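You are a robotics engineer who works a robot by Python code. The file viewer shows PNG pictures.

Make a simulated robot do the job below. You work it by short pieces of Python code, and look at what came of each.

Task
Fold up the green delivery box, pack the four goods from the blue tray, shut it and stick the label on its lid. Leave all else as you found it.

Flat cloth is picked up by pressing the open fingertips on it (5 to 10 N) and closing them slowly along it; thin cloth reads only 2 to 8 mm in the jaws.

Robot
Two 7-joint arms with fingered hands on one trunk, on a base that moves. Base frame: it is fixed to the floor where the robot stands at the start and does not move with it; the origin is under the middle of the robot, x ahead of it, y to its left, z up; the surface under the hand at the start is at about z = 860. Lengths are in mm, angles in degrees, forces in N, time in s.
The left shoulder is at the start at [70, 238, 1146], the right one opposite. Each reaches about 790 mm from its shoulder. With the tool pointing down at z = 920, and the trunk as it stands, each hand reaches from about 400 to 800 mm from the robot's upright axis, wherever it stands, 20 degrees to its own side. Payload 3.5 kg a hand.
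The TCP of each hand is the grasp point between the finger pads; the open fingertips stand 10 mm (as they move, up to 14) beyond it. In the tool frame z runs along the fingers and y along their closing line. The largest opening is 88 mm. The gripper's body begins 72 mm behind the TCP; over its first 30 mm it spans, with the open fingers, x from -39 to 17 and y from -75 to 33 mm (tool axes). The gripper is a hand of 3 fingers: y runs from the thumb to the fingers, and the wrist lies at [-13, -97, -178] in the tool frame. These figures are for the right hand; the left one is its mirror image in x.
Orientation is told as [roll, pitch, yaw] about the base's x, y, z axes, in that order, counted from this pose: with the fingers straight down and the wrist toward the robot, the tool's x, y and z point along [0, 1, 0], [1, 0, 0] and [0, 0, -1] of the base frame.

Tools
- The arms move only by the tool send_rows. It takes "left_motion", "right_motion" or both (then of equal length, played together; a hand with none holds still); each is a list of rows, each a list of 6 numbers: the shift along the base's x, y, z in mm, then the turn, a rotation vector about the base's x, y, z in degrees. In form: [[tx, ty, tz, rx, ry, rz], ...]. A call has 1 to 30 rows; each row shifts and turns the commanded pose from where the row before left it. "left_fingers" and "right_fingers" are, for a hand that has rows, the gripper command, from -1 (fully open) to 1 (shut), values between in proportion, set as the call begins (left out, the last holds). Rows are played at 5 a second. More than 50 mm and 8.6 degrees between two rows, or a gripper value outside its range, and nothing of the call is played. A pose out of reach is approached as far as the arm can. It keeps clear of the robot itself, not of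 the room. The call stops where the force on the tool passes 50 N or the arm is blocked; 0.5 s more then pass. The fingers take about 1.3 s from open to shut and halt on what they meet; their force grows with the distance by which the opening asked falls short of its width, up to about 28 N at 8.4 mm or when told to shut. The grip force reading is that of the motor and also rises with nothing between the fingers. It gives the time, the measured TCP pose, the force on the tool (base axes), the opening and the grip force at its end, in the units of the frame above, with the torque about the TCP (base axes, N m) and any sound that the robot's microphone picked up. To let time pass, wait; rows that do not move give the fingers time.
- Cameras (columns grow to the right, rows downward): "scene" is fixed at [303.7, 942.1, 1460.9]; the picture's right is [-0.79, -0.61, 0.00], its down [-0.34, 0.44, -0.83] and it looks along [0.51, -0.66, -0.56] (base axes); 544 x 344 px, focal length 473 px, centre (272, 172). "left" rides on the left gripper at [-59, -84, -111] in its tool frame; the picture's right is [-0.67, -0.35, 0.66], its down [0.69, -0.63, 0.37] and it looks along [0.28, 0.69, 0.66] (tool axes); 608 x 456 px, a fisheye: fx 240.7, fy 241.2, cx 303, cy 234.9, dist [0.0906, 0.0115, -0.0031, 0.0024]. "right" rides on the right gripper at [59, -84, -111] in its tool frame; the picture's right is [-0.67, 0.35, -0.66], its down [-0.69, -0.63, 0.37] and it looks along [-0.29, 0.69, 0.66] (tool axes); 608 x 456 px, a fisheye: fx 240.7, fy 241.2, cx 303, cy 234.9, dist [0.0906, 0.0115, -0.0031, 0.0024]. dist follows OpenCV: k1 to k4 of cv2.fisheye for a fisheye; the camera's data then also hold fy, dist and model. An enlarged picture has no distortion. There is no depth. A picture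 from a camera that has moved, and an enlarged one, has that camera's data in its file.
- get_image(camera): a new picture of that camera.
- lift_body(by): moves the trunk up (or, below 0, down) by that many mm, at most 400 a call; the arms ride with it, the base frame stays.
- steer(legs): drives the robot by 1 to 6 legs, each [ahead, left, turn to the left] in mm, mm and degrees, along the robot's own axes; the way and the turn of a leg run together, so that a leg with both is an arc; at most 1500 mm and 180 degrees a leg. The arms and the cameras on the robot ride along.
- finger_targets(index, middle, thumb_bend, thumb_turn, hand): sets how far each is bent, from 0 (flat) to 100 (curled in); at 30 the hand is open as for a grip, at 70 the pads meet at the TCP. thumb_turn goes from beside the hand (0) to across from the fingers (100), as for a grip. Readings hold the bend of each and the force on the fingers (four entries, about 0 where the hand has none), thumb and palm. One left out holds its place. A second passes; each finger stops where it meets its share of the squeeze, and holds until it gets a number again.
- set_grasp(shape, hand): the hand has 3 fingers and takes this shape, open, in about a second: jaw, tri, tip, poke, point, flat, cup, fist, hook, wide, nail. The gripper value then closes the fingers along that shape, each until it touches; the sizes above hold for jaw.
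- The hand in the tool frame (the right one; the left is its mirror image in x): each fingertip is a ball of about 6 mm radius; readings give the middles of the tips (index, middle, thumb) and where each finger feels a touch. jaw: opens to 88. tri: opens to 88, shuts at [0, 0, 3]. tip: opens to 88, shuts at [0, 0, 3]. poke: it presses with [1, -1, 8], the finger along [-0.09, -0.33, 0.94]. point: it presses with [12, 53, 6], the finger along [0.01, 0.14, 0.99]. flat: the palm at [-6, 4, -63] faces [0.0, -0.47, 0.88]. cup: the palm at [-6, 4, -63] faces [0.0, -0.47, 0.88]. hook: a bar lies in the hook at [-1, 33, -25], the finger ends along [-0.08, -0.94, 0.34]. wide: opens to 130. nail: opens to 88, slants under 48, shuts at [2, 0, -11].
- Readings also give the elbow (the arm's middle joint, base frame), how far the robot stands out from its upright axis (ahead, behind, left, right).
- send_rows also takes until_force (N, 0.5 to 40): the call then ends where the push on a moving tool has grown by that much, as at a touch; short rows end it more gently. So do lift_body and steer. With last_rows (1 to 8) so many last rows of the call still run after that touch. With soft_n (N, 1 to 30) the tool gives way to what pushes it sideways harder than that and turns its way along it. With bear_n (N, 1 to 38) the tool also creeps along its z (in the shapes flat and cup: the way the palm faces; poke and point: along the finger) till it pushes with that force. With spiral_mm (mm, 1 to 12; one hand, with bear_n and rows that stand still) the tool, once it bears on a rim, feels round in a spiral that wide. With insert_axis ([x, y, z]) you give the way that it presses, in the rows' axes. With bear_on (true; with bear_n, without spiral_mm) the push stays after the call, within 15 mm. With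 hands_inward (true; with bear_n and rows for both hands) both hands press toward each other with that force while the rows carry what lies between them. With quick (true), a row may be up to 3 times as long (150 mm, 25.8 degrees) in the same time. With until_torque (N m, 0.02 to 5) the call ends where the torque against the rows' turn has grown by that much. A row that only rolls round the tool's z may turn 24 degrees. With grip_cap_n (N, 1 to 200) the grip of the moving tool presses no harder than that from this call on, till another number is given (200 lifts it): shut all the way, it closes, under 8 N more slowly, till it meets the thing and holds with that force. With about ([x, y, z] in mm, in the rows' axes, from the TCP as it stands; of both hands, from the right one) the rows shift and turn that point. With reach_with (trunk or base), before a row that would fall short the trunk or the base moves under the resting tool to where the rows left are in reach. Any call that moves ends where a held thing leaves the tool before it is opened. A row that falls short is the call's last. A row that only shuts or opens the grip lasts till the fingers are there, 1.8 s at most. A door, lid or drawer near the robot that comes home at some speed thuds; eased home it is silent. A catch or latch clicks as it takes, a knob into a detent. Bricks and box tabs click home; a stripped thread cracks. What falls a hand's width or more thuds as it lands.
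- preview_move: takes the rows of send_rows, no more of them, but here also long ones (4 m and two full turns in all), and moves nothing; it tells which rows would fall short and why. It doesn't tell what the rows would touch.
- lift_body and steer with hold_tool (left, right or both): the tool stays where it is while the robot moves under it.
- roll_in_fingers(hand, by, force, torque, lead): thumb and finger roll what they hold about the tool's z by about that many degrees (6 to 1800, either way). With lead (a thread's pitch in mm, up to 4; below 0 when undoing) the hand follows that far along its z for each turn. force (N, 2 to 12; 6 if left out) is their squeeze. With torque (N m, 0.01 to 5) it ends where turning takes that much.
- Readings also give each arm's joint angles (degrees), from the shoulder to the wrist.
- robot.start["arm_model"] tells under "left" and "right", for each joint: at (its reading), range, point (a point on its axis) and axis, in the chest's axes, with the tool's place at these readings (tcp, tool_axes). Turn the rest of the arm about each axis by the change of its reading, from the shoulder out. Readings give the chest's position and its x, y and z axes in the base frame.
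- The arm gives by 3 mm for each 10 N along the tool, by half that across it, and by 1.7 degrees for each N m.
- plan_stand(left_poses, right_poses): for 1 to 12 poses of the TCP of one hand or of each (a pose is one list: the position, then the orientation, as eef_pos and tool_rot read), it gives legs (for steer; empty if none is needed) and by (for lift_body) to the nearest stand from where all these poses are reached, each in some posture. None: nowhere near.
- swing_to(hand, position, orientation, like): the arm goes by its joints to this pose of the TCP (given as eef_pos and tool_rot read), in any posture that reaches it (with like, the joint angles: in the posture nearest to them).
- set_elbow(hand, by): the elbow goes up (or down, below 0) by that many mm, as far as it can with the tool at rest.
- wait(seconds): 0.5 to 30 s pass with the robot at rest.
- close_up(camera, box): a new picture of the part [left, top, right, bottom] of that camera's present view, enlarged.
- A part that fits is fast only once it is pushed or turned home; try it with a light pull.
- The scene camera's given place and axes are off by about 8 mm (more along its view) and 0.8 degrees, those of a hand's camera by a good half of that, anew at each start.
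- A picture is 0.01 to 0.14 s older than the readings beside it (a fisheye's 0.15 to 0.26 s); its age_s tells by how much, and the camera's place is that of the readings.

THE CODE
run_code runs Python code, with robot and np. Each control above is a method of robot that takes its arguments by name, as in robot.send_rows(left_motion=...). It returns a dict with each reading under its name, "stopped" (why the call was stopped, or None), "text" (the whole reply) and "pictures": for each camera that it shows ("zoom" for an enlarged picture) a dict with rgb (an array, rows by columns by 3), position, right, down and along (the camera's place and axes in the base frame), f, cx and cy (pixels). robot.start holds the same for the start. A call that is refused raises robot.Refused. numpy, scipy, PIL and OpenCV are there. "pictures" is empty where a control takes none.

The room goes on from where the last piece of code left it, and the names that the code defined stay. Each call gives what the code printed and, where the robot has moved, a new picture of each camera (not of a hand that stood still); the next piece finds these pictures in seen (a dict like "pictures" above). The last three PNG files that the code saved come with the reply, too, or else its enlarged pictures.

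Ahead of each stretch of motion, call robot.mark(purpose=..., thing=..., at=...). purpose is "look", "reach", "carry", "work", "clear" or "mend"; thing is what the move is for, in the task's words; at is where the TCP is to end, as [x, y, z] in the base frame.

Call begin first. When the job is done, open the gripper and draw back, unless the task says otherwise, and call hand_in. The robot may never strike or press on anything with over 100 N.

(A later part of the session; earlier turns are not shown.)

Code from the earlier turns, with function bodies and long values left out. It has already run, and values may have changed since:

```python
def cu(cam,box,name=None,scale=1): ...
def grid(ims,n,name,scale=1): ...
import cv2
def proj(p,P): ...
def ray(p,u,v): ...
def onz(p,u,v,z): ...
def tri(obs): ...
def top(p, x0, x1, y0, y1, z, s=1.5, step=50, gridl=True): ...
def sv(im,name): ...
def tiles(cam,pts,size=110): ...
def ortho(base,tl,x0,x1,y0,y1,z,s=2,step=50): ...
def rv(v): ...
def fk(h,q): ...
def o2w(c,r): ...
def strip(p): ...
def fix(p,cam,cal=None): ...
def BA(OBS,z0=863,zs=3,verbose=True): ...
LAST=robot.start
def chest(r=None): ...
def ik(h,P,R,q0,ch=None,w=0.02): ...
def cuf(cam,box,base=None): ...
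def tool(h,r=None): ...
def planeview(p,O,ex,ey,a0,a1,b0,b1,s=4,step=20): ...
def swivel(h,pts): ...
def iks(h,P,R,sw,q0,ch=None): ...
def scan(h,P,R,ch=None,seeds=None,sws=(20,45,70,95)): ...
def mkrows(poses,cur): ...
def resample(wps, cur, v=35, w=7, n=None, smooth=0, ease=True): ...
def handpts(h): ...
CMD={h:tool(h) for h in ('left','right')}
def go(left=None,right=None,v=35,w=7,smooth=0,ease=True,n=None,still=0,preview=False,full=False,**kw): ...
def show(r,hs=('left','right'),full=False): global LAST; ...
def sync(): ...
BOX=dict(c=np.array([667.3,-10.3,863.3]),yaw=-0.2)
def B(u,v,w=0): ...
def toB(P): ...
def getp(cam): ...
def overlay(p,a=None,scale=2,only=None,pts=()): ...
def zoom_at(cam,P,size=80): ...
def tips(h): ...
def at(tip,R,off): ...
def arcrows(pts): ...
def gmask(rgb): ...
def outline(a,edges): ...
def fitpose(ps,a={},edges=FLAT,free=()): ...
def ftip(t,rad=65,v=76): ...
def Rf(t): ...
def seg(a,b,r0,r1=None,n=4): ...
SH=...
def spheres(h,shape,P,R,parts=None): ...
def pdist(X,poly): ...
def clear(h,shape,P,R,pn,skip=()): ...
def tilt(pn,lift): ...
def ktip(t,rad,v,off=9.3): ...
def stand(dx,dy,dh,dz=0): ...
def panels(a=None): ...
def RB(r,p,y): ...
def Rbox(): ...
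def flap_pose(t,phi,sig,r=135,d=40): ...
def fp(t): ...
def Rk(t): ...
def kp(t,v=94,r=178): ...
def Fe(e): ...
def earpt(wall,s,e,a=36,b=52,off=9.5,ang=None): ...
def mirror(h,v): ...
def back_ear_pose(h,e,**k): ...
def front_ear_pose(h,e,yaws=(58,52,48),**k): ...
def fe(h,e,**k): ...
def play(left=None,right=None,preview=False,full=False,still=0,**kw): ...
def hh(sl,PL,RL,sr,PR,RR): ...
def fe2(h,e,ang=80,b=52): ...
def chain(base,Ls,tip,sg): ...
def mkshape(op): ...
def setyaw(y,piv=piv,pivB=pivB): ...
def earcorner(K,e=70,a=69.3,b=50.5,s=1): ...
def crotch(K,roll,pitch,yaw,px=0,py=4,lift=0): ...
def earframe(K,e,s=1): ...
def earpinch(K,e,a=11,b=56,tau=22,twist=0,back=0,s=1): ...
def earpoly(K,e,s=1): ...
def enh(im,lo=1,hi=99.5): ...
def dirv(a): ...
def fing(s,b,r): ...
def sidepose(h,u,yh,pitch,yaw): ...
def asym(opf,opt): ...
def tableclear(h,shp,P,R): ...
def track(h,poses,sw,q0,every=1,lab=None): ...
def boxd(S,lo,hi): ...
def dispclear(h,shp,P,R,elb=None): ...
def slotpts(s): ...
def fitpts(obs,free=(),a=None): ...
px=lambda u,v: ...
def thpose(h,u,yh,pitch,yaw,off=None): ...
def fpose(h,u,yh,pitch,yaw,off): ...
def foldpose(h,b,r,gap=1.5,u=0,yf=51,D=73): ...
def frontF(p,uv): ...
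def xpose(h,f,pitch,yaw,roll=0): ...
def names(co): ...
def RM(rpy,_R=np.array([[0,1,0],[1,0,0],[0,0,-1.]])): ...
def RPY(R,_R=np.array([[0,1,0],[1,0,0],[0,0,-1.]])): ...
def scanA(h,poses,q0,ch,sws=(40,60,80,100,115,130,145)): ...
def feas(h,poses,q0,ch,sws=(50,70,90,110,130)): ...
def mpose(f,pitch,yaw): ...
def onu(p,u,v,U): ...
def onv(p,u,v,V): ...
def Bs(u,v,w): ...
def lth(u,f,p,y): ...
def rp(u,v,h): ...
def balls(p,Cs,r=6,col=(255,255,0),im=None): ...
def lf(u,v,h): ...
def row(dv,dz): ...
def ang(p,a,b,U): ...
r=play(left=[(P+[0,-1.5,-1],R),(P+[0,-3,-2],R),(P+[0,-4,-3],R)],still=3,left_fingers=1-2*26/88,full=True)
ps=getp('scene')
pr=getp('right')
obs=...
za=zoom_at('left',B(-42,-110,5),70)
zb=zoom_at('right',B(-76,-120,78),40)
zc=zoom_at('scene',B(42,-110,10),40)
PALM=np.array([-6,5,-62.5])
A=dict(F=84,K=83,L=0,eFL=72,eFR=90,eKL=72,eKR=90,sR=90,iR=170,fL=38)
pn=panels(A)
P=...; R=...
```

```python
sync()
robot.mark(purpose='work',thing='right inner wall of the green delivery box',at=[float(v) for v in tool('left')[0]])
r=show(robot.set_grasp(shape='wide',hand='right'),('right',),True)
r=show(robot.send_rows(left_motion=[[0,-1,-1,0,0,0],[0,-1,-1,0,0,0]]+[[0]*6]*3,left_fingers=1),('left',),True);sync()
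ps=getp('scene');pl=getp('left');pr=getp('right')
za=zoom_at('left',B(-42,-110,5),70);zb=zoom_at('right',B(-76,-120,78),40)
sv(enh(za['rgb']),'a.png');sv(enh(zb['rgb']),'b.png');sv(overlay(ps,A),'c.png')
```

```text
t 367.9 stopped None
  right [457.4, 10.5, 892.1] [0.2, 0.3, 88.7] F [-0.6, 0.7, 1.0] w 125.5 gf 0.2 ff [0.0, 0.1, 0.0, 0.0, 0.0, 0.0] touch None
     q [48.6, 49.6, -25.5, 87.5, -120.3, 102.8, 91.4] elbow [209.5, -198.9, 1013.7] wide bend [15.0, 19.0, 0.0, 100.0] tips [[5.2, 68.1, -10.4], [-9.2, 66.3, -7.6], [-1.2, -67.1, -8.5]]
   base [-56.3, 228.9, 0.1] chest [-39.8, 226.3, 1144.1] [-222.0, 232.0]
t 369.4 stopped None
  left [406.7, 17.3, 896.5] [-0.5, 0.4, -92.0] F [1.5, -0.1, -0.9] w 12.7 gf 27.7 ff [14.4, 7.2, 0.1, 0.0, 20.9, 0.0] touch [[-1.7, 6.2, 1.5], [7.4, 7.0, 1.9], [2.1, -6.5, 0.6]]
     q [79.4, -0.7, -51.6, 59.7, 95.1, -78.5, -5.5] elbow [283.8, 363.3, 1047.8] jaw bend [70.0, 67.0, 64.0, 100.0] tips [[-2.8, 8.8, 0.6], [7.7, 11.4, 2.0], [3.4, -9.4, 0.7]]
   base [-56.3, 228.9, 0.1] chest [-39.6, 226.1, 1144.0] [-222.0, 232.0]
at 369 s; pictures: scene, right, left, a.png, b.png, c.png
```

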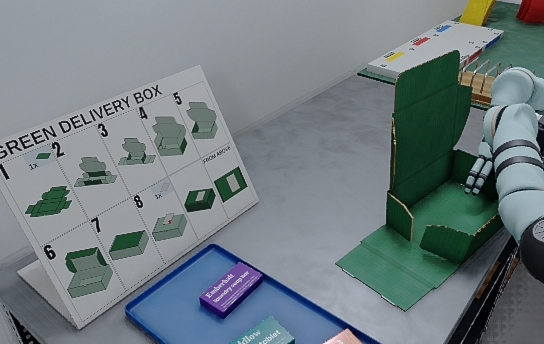

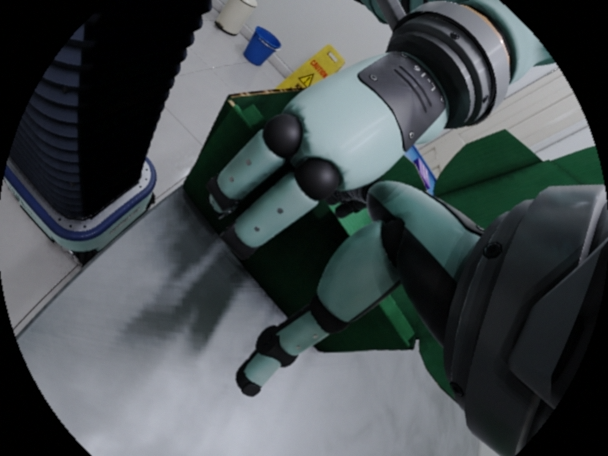

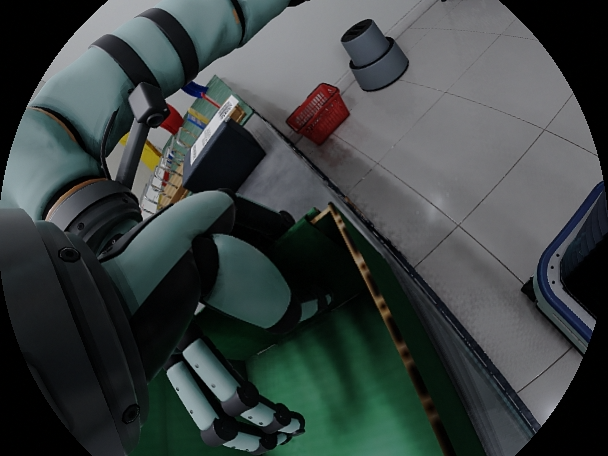

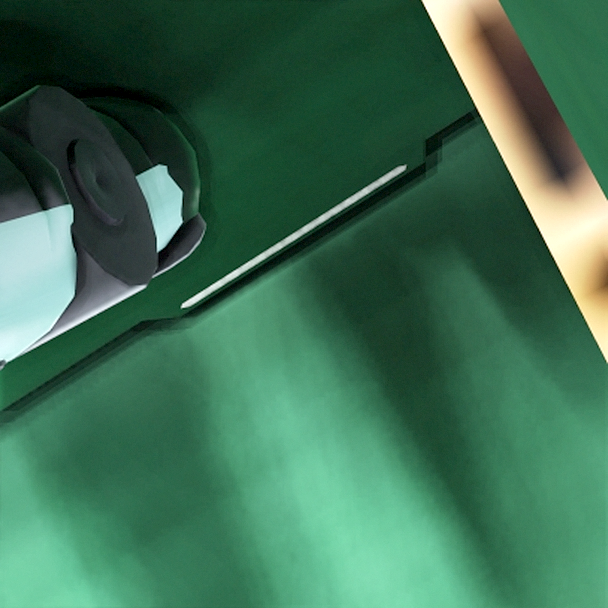

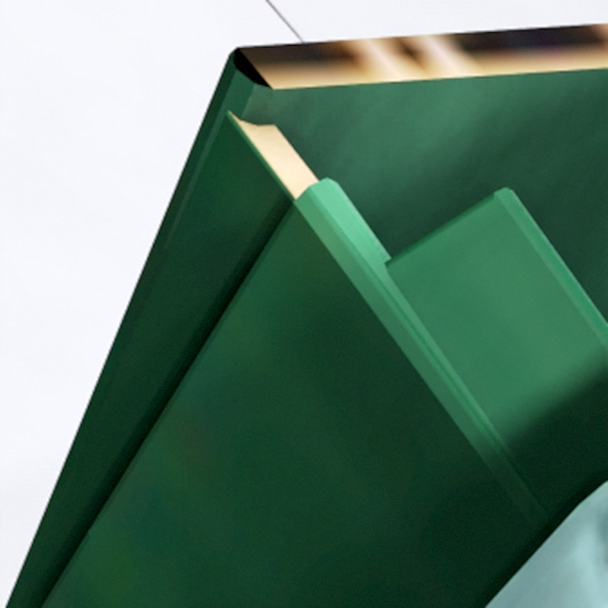

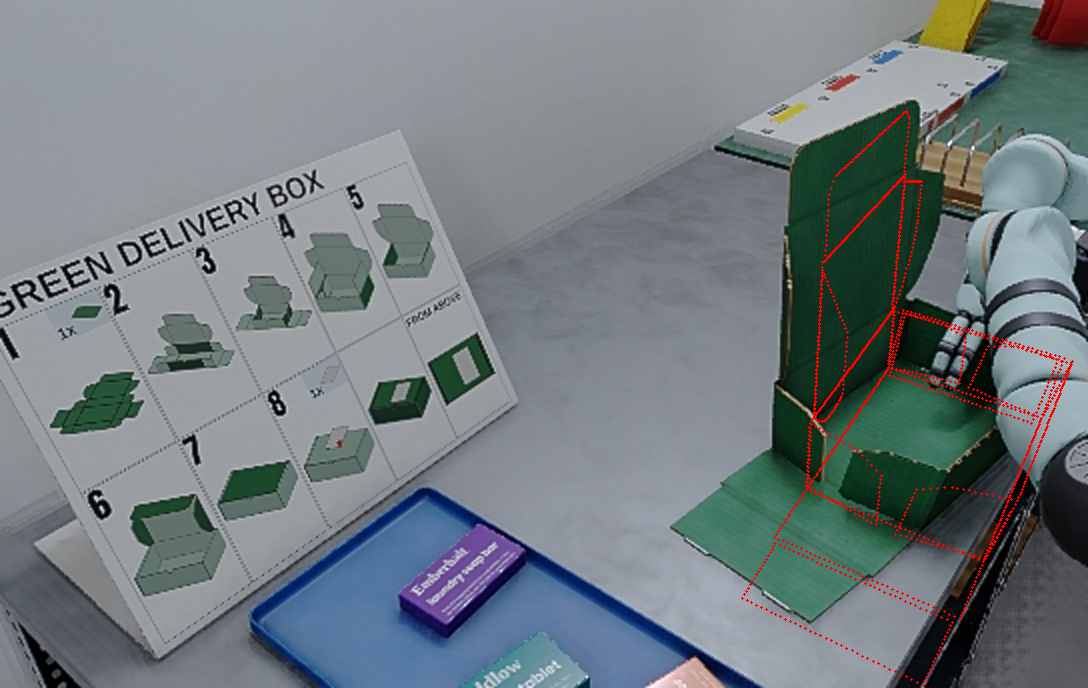

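```python
sv(cv2.resize(pr['rgb'],None,fx=2,fy=2,interpolation=cv2.INTER_CUBIC),'c.png')
BOX['yaw']=-10;BOX['c'][:2]=[475,125]
obs=[(pr,lambda a:B(-80.5,-124,-2),px(366,373)),(pr,lambda a:B(80.5,-124,-2),px(642,702)),
     (ps,lambda a:B(73.3,278.7,0),px(671,527)),(ps,lambda a:B(-73.3,278.7,0),px(809,621)),(ps,lambda a:B(-79.7,198,0),px(873,578)),(ps,lambda a:B(79.7,198,0),px(720,483))]
fitpts(obs)
print([toB(t).round(1) for t in tips('right')],toB(tool('right')[0]),[toB(t).round(1) for t in tips('left')])
print('strip',ang(zb,(388,263),(494,195),-76),'outer',ang(zb,(45,605),(293,203),-79.7))
for h in (0,2,4): print(h,[toB(onz(za,u,v,863.3+h)).round(1) for u,v in ((184,305),(405,167))])
zc=zoom_at('left',B(42,-112,3),60);sv(enh(zc['rgb']),'a.png')
sv(overlay(pl,A),'b.png')
```

```text
pose [471.21, 131.02, -9.71] res [-1.4, 3.1, -0.8, -0.1, -1.4, 1.0, -1.0, 3.0, -1.7, 1.1, 0.1, 0.8]
[array([ -8.9, -52.2,  40.2]), array([  5.4, -49.6,  39.6]), array([  17.5, -191.4,   42.7])] [   6.8 -121.2   28.9] [array([ -46. , -132.1,   32.6]), array([ -35.3, -133.2,   31.1]), array([ -42.3, -113.2,   32.5])]
strip (array([ -76. , -122.1,   77.7]), array([ -76. , -117.1,   81.2]), np.float64(6.1), np.float64(55.0)) outer (array([ -79.7, -125.9,   49.4]), array([ -79.7, -124.7,   77.4]), np.float64(28.1), np.float64(2.6))
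0 [array([ -30.3, -117.4,    0. ]), array([ -55.3, -117.4,    0. ])]
2 [array([ -31.4, -116.6,    2. ]), array([ -56.1, -116.5,    2. ])]
4 [array([ -32.5, -115.7,    4. ]), array([ -56.8, -115.7,    4. ])]
at 369 s; pictures: c.png, a.png, b.png
```

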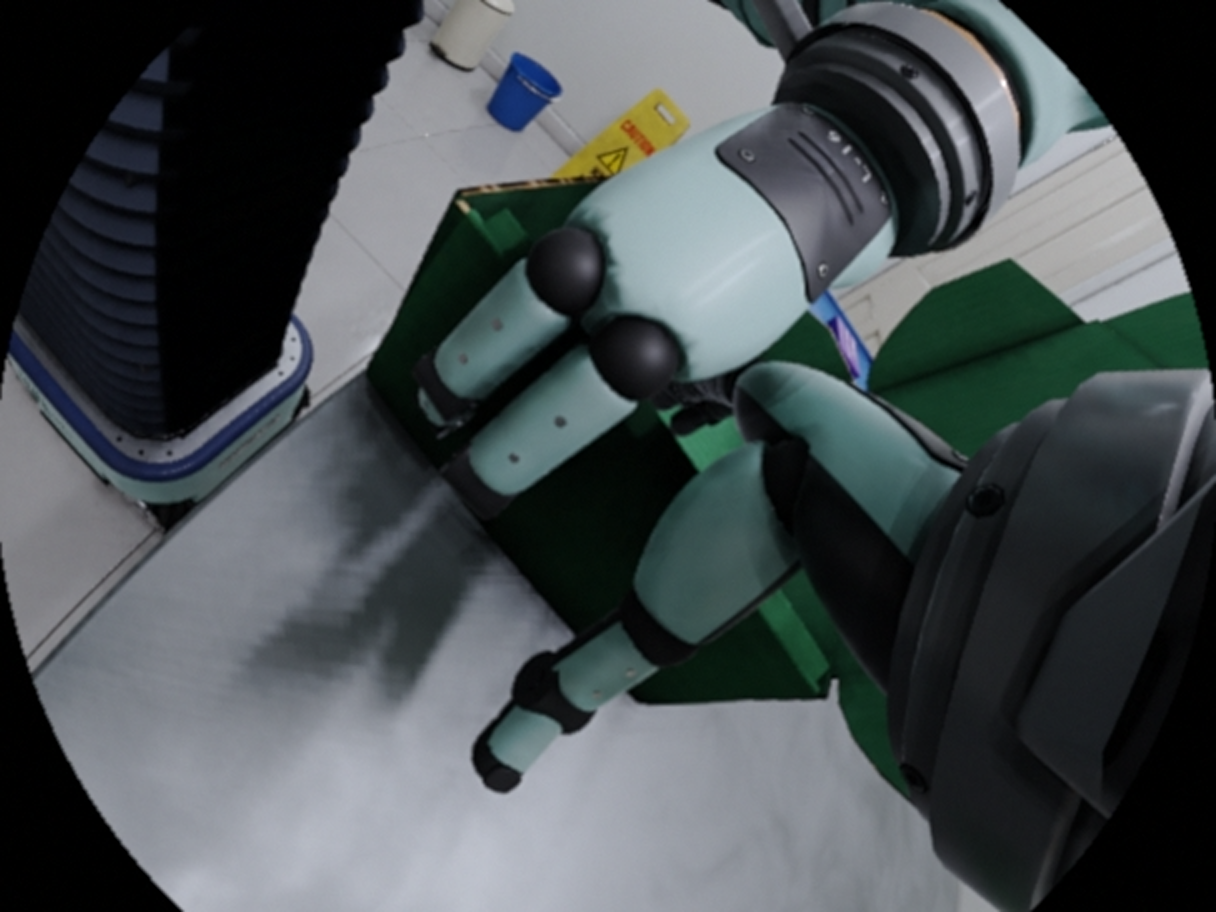

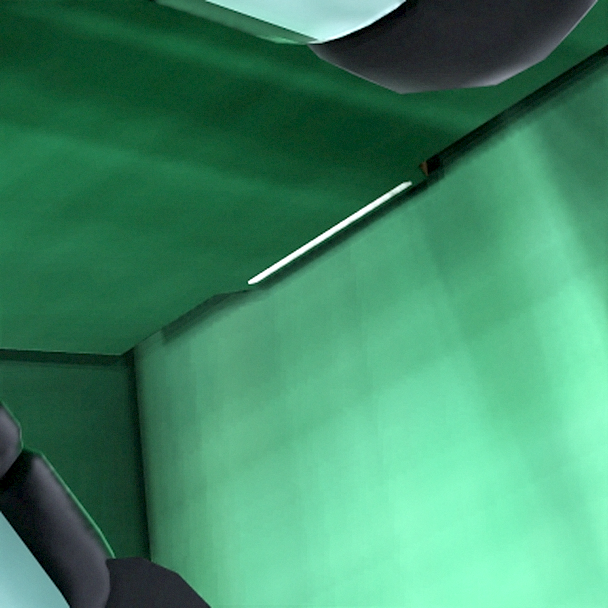

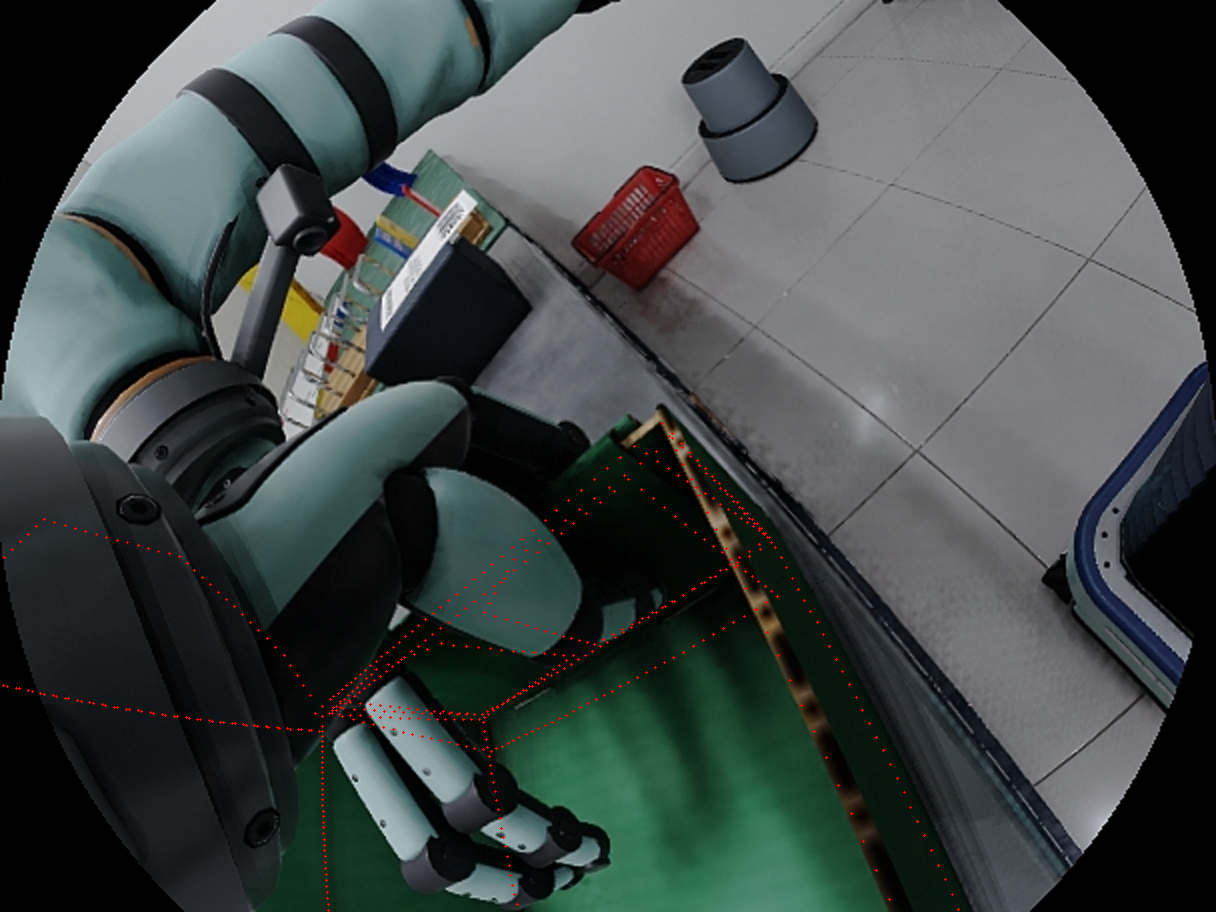

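```python
Rp=RB(0,12,90)
W=[at(B(24,-118.5,88),Rp,PALM)]
path=resample(W,CMD['right'],v=10,w=4)
print([hh('o20',*tool('left'),'o130',P,R) for P,R in path],[clear('right','o130',P,R,panels(A))['palm'] for P,R in path])
robot.mark(purpose='work',thing='top of the right double wall of the green delivery box',at=[float(v) for v in at(B(24,-118.5,77),Rp,PALM)[0]])
r=play(right=path)
r=show(robot.send_rows(right_motion=[[0,0,-2.5,0,0,0]]*10+[[0]*6]*2,until_force=28,grip_cap_n=200),('left','right'),True);sync()
print(toB(tool('right')[0]+tool('right')[1]@PALM))
za=zoom_at('left',B(-42,-115,3),70);zb=zoom_at('right',B(-76,-120,78),40);zc=zoom_at('left',B(42,-115,3),60)
sv(enh(za['rgb']),'a.png');sv(enh(zb['rgb']),'b.png');sv(enh(zc['rgb']),'c.png')
```

```text
[11, 13, 15, 18, 19] [('iR', 12), ('iR', 11), ('iR', 10), ('iR', 9), ('iR', 8)]
t 371.2 stopped None
  right [465.1, -6.9, 891.5] [0.3, 11.8, 80.2] F [-0.1, 0.5, 1.2] w 129.7 gf 0.1 ff [0.1, 0.0, 0.1, 0.1, 0.1, 0.0] touch None
t 373.8 stopped None
  left [404.9, 17.7, 895.4] [-0.4, 0.2, -92.2] F [-2.4, -2.3, -0.9] w 11.0 gf 27.7 ff [13.4, 8.4, 0.1, 0.1, 19.4, 0.0] touch [[-2.6, 4.9, 1.0], [10.3, 6.3, 1.0], [0.3, -5.0, 0.9]]
     q [79.3, -0.9, -51.6, 59.2, 95.2, -78.4, -6.1] elbow [281.0, 365.8, 1047.8] jaw bend [70.0, 69.0, 65.0, 100.0] tips [[-3.5, 8.4, 0.6], [10.5, 9.8, 0.7], [0.3, -8.8, 1.1]]
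  right [464.2, -5.6, 872.6] [-0.1, 11.6, 80.3] F [-0.5, 2.8, 12.5] w 130.2 gf 0.0 ff [0.0, 1.1, 0.1, 0.0, 0.0, 11.2] touch [None, [-6.9, 74.1, -4.6], None]
     q [50.8, 50.4, -31.1, 88.5, -130.1, 101.9, 102.5] elbow [216.4, -197.0, 1019.4] wide bend [13.0, 15.0, 0.0, 100.0] tips [[5.5, 70.5, -11.7], [-9.0, 71.0, -11.1], [-0.2, -71.1, -13.4]]
   base [-56.3, 228.9, 0.1] chest [-40.8, 227.5, 1144.4] [-222.0, 232.0]
[  22.  -118.4   69.5]
at 374 s; pictures: scene, right, a.png, b.png, c.png
```

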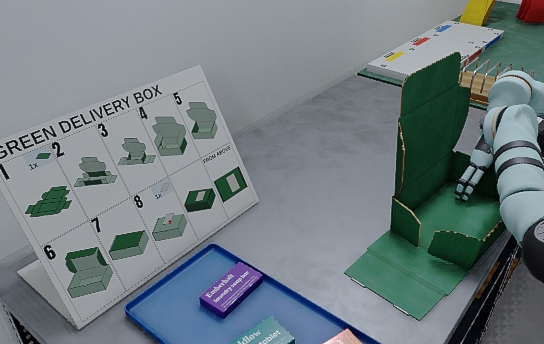

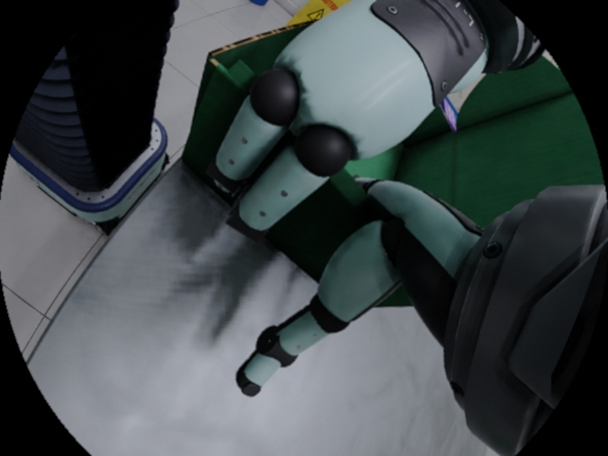

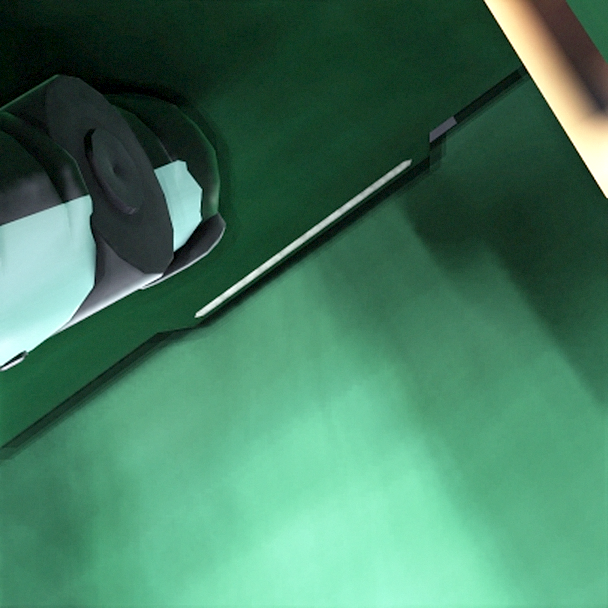

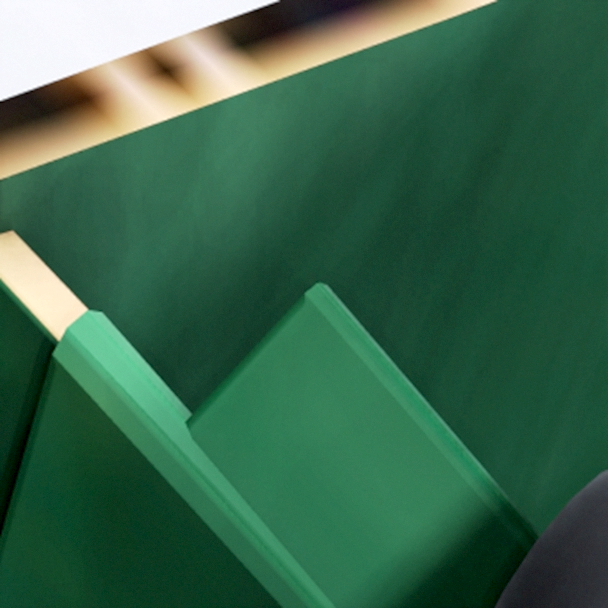

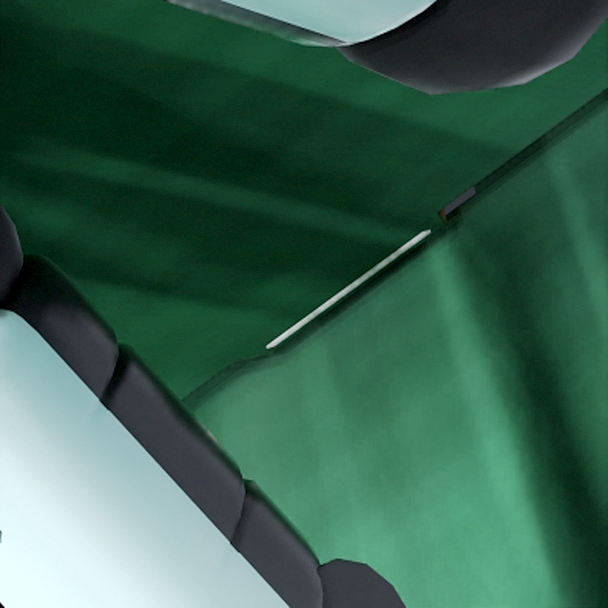

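```python
r=show(robot.finger_targets(index=2,middle=2,hand='right'),('right',),True)
r=show(robot.send_rows(right_motion=[[0,0,-2,0,0,0]]*8+[[0]*6]*3),('left','right'),True);sync()
print(toB(tool('right')[0]+tool('right')[1]@PALM))
za=zoom_at('left',B(-42,-115,3),70);zb=zoom_at('right',B(-76,-120,78),50);zc=zoom_at('left',B(42,-115,3),60)
sv(enh(za['rgb']),'a.png');sv(enh(zb['rgb']),'b.png');sv(enh(zc['rgb']),'c.png')
```

```text
t 375.1 stopped None
  right [465.2, -4.1, 874.6] [0.0, 11.1, 80.5] F [0.0, 3.2, 14.7] w 135.4 gf 8.9 ff [0.0, 8.5, 0.0, 0.1, 0.0, 9.3] touch [None, [-7.5, 83.0, -5.2], None]
     q [50.6, 50.4, -30.6, 88.4, -129.7, 101.6, 102.2] elbow [212.2, -199.8, 1022.0] fingers bend [2.0, 8.0, 0.0, 100.0] tips [[8.7, 79.2, -19.6], [-9.0, 80.9, -8.2], [-0.2, -71.1, -13.4]]
   base [-56.3, 228.9, 0.1] chest [-40.9, 227.5, 1144.4] [-222.0, 232.0]
t 375.9 stopped stopped in row 2 (right hand): the held thing left the tool; the commanded pose is now the measured one
  left [405.7, 17.1, 895.8] [-0.5, 0.1, -92.5] F [-0.3, -2.6, -0.2] w 11.2 gf 28.5 ff [13.1, 9.2, 0.1, 0.1, 19.6, 0.0] touch [[-1.1, 5.4, 0.9], [9.6, 5.7, 1.0], [-0.1, -3.7, 0.6]]
     q [79.4, -1.0, -51.5, 59.1, 95.4, -78.5, -6.3] elbow [283.3, 364.3, 1046.0] jaw bend [70.0, 69.0, 65.0, 100.0] tips [[-1.0, 8.0, 0.9], [10.5, 9.8, 0.7], [0.9, -8.7, 0.7]]
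  right [466.8, -4.4, 873.0] [0.1, 11.8, 80.3] F [0.1, 3.0, 2.5] w 135.5 gf 1.8 ff [0.0, 0.6, 0.0, 0.0, 0.0, 3.1] touch [None, [-9.3, 91.0, -10.8], None]
     q [51.0, 50.5, -31.3, 88.6, -130.1, 102.0, 102.7] elbow [215.7, -199.3, 1021.7] fingers bend [2.0, 1.0, 0.0, 100.0] tips [[8.7, 79.2, -19.6], [-9.5, 88.5, -16.6], [-0.2, -71.1, -13.4]]
   base [-56.3, 228.9, 0.1] chest [-38.7, 225.6, 1145.4] [-222.0, 233.0]
[  24.6 -116.5   69.8]
at 376 s; pictures: scene, right, a.png, b.png, c.png
```

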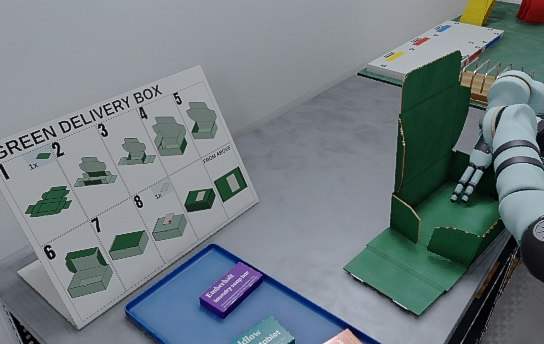

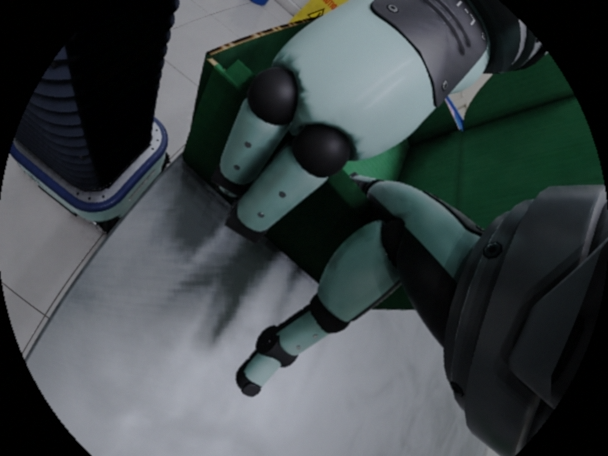

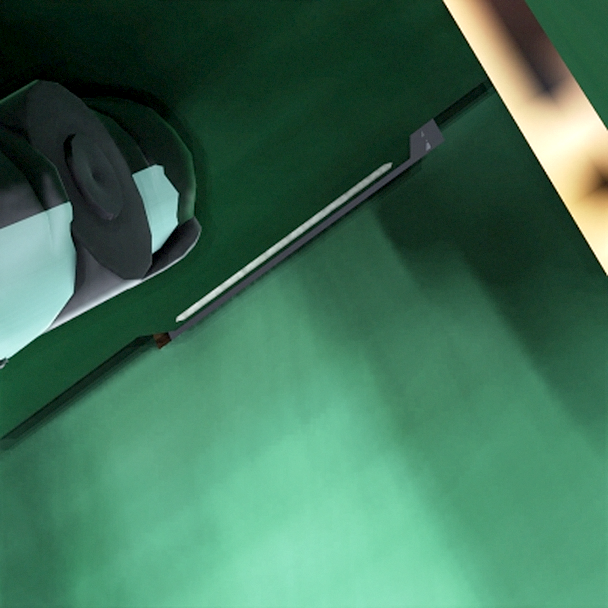

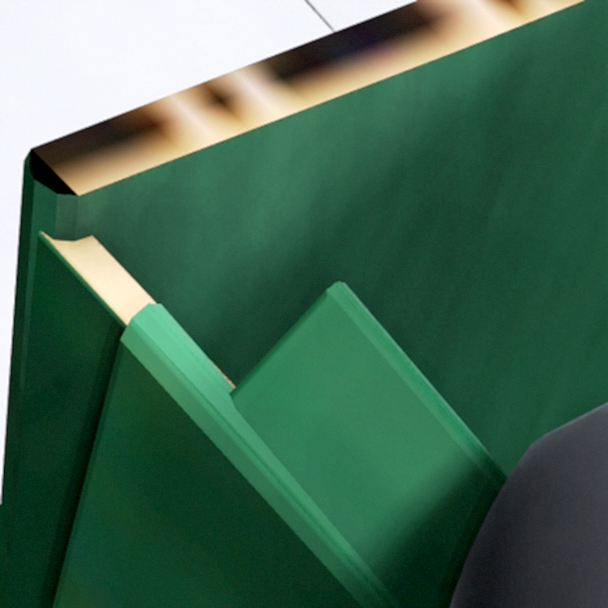

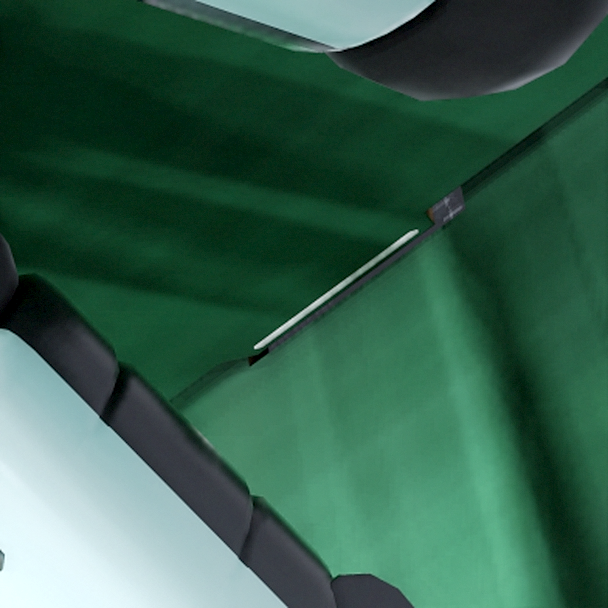

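```python
r=show(robot.send_rows(right_motion=[[0,0,-2,0,0,0]]*10+[[0]*6]*2,until_force=34),('left','right'),True);sync()
print(toB(tool('right')[0]+tool('right')[1]@PALM))
za=zoom_at('left',B(-42,-115,3),70);zb=zoom_at('right',B(-76,-120,78),50);zc=zoom_at('left',B(42,-115,3),60)
sv(enh(za['rgb']),'a.png');sv(enh(zb['rgb']),'b.png');sv(enh(zc['rgb']),'c.png')
```

```text
t 378.8 stopped None
  left [405.4, 17.4, 894.9] [-0.4, 0.1, -92.3] F [2.0, -5.8, -0.8] w 10.8 gf 27.9 ff [13.4, 11.0, 0.0, 0.0, 18.1, 0.0] touch [[-6.0, 5.1, 2.1], [10.9, 6.2, 1.9], [0.0, -3.5, 1.2]]
     q [79.3, -1.3, -51.5, 58.3, 95.3, -78.2, -6.8] elbow [279.4, 361.0, 1047.2] jaw bend [70.0, 68.0, 66.0, 100.0] tips [[-6.3, 8.0, 2.1], [10.8, 9.6, 1.3], [-0.1, -6.4, 1.1]]
  right [466.6, 0.7, 865.3] [-0.7, 11.0, 80.1] F [2.2, 12.1, 31.7] w 134.5 gf 17.1 ff [0.5, 8.8, 0.0, 0.0, 0.0, 24.8] touch [[9.9, 79.3, -13.2], [-7.6, 91.8, -15.2], None]
     q [50.2, 49.4, -31.1, 87.8, -130.2, 100.0, 102.7] elbow [213.6, -193.8, 1017.7] fingers bend [3.0, 0.0, 0.0, 100.0] tips [[10.4, 78.1, -18.0], [-6.2, 91.3, -17.8], [-0.2, -71.1, -13.4]]
   base [-56.3, 229.0, 0.1] chest [-40.9, 229.2, 1145.3] [-222.0, 233.0]
[  22.7 -112.4   62.5]
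at 379 s; pictures: scene, right, a.png, b.png, c.png
```

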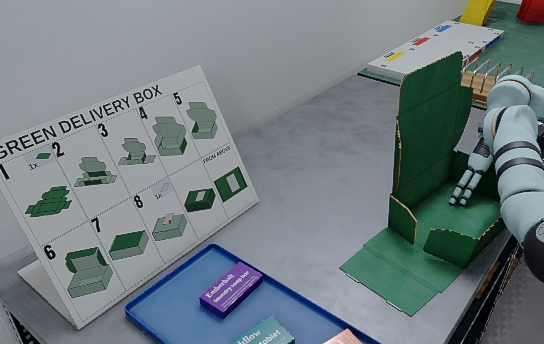

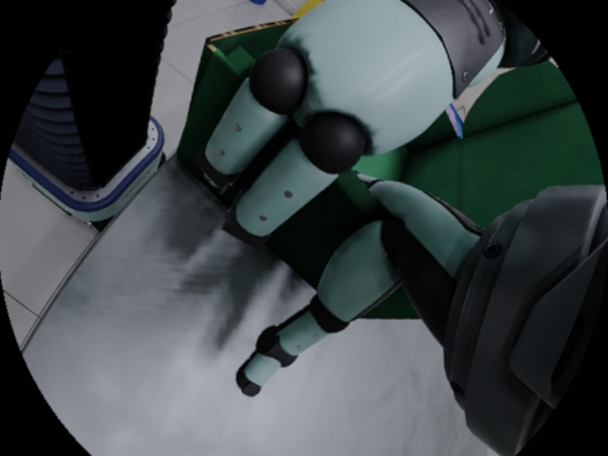

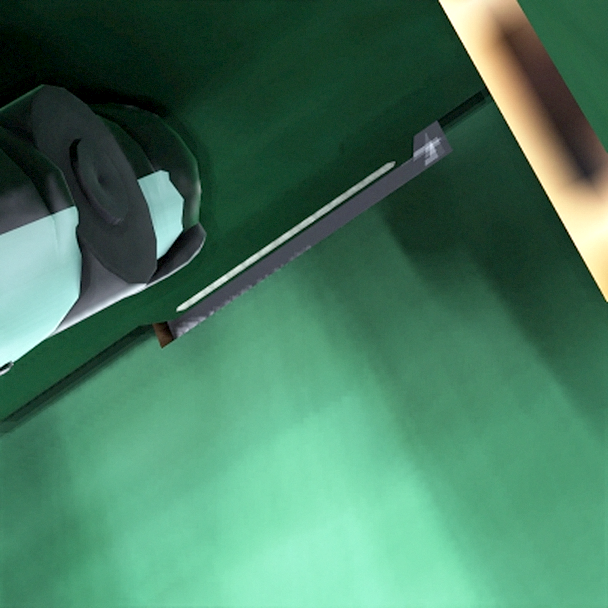

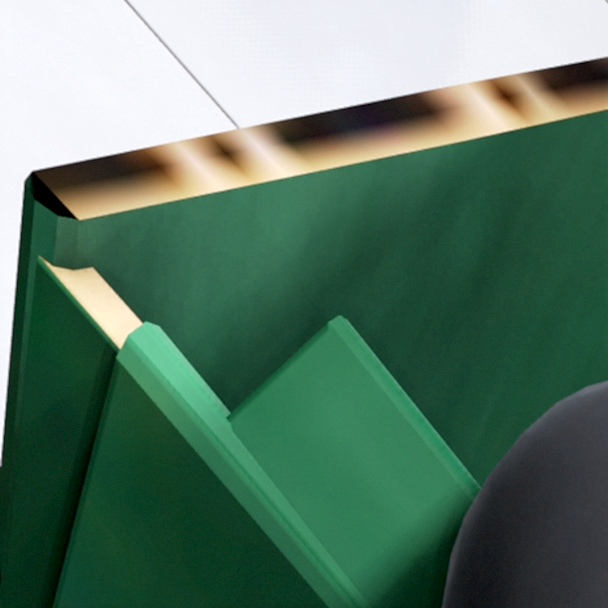

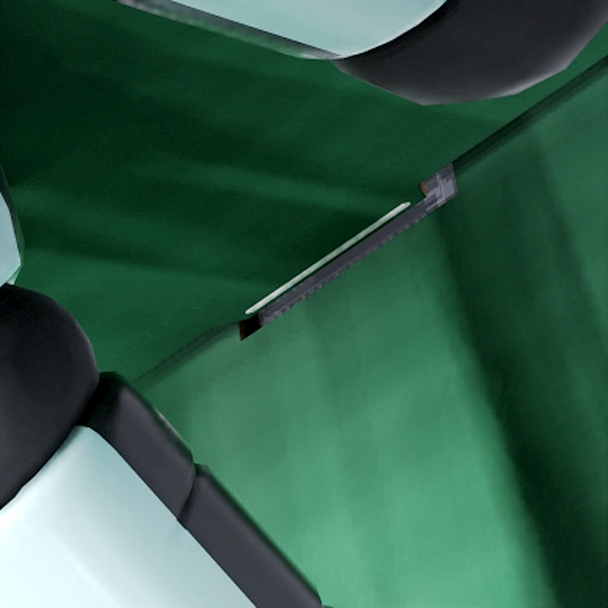

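```python
ps=getp('scene');pl=getp('left');pr=getp('right')
obs=[(pr,lambda a:B(-80.5,-124,-2),(177,153)),(ps,lambda a:B(73.3,278.7,0),(340,269)),(ps,lambda a:B(-73.3,278.7,0),(413,316))]
fitpts(obs)
print('strip',ang(zb,(230,418),(332,322),-76),'outer',ang(zb,(55,605),(117,358),-79.7))
Pc=B(*onu(zb,340,317,-76));P,R=tool('right');ud=Rbox()[:,0]
for s in (0,80,100,120): print(s,(R.T@(Pc+ud*s-P)).round(1))
sv(overlay(ps,A),'a.png');sv(enh(cv2.resize(pr['rgb'],None,fx=2,fy=2,interpolation=cv2.INTER_CUBIC)),'b.png');sv(enh(cv2.resize(pl['rgb'],None,fx=2,fy=2,interpolation=cv2.INTER_CUBIC)),'c.png')
print(LAST['right_mean force'],LAST['right_torque'],LAST['left_mean force'])
```

```text
pose [466.43, 134.35, -7.6] res [-0.8, 0.5, -1.4, 1.3, -1.3, 3.0]
strip (array([ -76. , -123.2,   74. ]), array([ -76. , -117.8,   77.2]), np.float64(6.3), np.float64(59.0)) outer (array([ -79.7, -125.8,   60.9]), array([ -79.7, -125.8,   73.6]), np.float64(12.7), np.float64(0.2))
0 [ 93.4  -3.2 -77.3]
80 [ 13.5  -0.  -76.9]
100 [ -6.5   0.8 -76.8]
120 [-26.5   1.6 -76.8]
[0.79, 9.97, 31.85] [0.15, -0.27, -0.29] [2.42, -7.49, 0.11]
at 379 s; pictures: a.png, b.png, c.png
```

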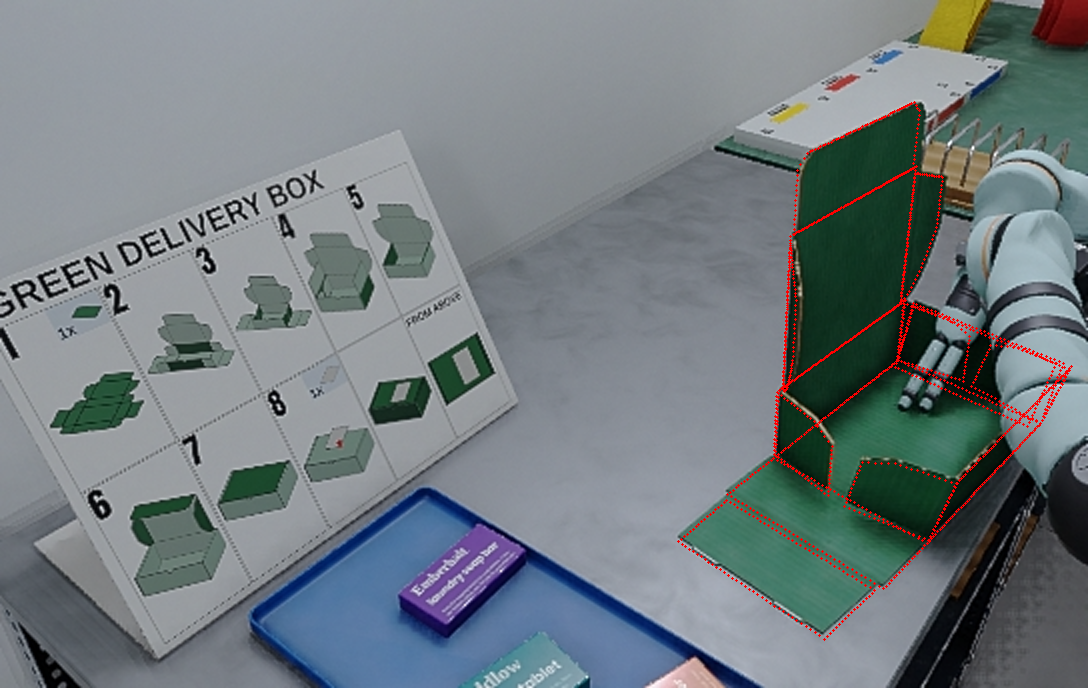

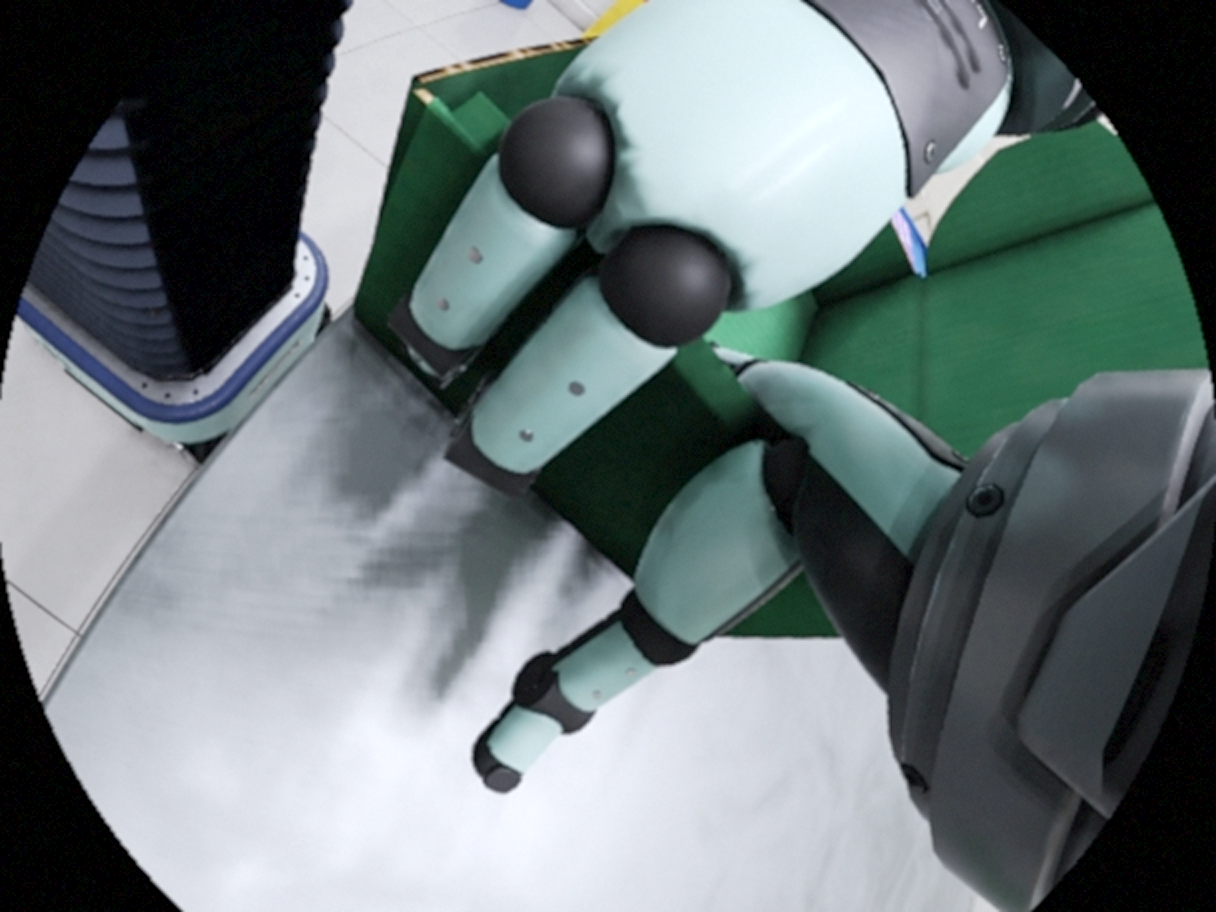

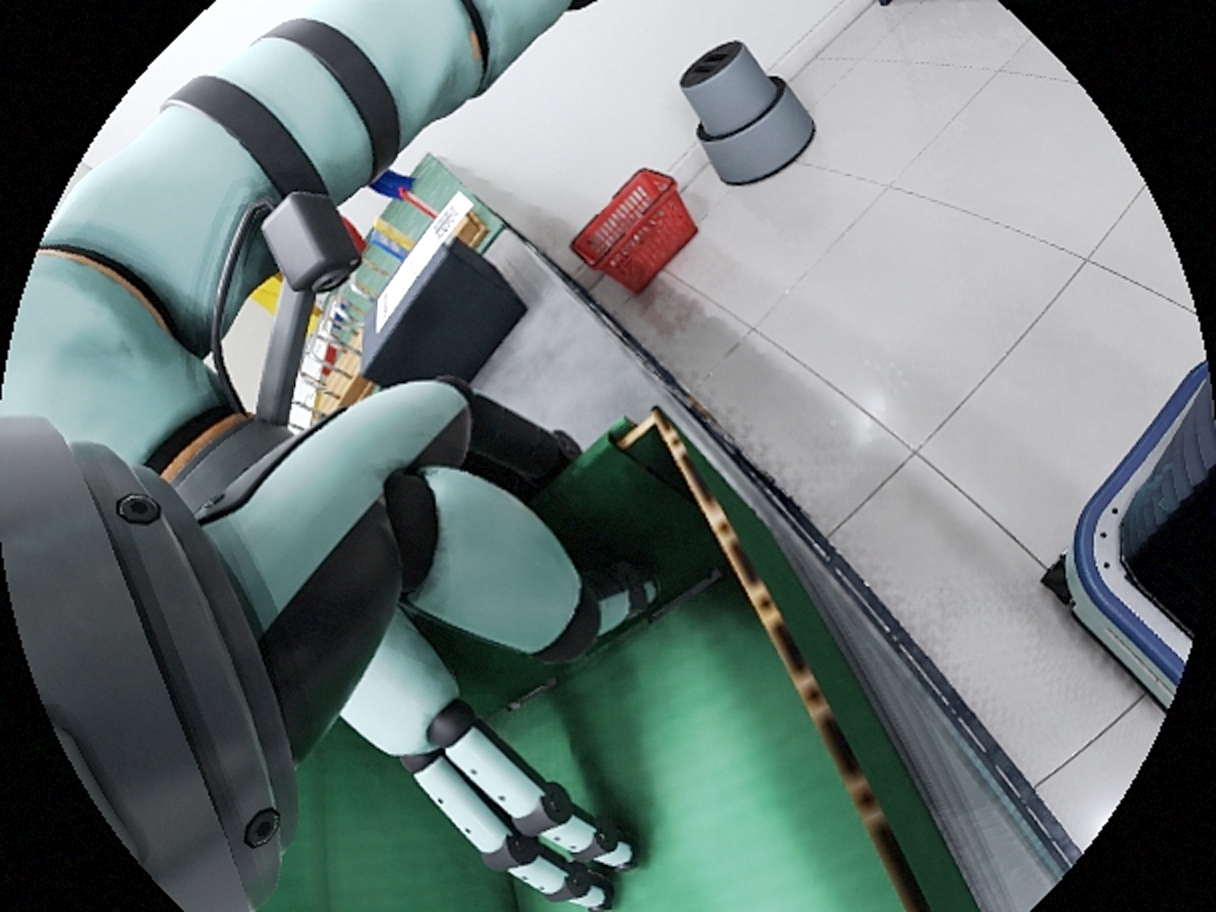

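```python
PALM=np.array([-6,9,-68.])
Rp=RB(0,-12,90)
P,R=tool('right');CMD['right']=(P+[0,-4,-13],R)
W=[(P+[0,-3,3],R),at(B(26,-117.5,84),RB(0,0,90),PALM),at(B(26,-117.5,81),Rp,PALM)]
path=resample(W,CMD['right'],v=9,w=5,smooth=1)
print([hh('o20',*tool('left'),'o130',P,R) for P,R in path],[clear('right','o130',P,R,panels(A))['th'] for P,R in path])
r=play(right=path,full=True)
print(toB(tool('right')[0]+tool('right')[1]@PALM))
r=show(robot.send_rows(right_motion=[[0,0,-2,0,0,0]]*10+[[0]*6]*2,until_force=34),('left','right'),True);sync()
print(toB(tool('right')[0]+tool('right')[1]@PALM),LAST.get('right_mean force'))
za=zoom_at('left',B(-42,-115,3),70);zb=zoom_at('right',B(-76,-120,78),50);zc=zoom_at('left',B(42,-115,3),60)
sv(enh(za['rgb']),'a.png');sv(enh(zb['rgb']),'b.png');sv(enh(zc['rgb']),'c.png')
```

```text
[18, 19, 21, 22, 23, 24, 25, 25] [('sR', 12), ('sR', 11), ('sR', 13), ('sR', 17), ('sR', 19), ('table', 15), ('table', 9), ('table', 5)]
t 380.4 stopped stopped in row 6 (right hand): the held thing left the tool; the commanded pose is now the measured one
  right [467.5, 2.6, 876.6] [0.4, 3.4, 82.3] F [-0.4, -0.3, -1.3] w 135.6 gf 0.2 ff [0.0, 0.0, 0.0, 0.0, 0.1, 0.2] touch None
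     q [48.3, 49.5, -26.9, 86.8, -123.4, 99.0, 98.1] elbow [208.5, -198.4, 1009.8] fingers bend [1.0, 2.0, 0.0, 100.0] tips [[9.7, 80.0, -18.7], [-9.4, 86.8, -13.9], [-0.2, -71.1, -13.4]]
   base [-56.3, 228.9, 0.1] chest [-39.2, 226.6, 1145.2] [-222.0, 233.0]
[  25.  -117.4   80.6]
t 383.3 stopped None
  left [403.7, 15.2, 895.5] [-0.5, 0.3, -92.3] F [1.1, -6.4, 0.6] w 10.5 gf 28.2 ff [15.0, 9.2, 0.0, 0.0, 18.0, 0.0] touch [[-4.3, 5.2, 1.0], [7.9, 5.8, 0.6], [-1.5, -3.9, 0.9]]
     q [79.4, -1.3, -51.6, 58.5, 95.3, -78.3, -6.6] elbow [283.3, 364.0, 1049.5] jaw bend [70.0, 69.0, 66.0, 100.0] tips [[-5.1, 7.7, 1.7], [6.6, 10.1, 1.3], [-0.9, -6.6, 1.1]]
  right [466.9, 3.3, 866.3] [0.1, 3.7, 82.3] F [-0.5, 5.1, 24.7] w 135.6 gf 11.5 ff [0.0, 0.4, 0.0, 0.0, 0.1, 22.2] touch [None, [-8.4, 87.8, -9.7], None]
     q [47.8, 48.7, -27.5, 85.8, -123.8, 97.7, 97.7] elbow [205.2, -198.0, 1007.5] fingers bend [1.0, 2.0, 0.0, 100.0] tips [[9.7, 80.0, -18.7], [-8.4, 86.5, -15.2], [-0.2, -71.1, -13.4]]
   base [-56.3, 228.9, 0.1] chest [-41.5, 226.9, 1144.8] [-222.0, 233.0]
[  23.9 -116.5   70.3] [-0.05, 4.86, 23.98]
at 383 s; pictures: scene, right, a.png, b.png, c.png
```

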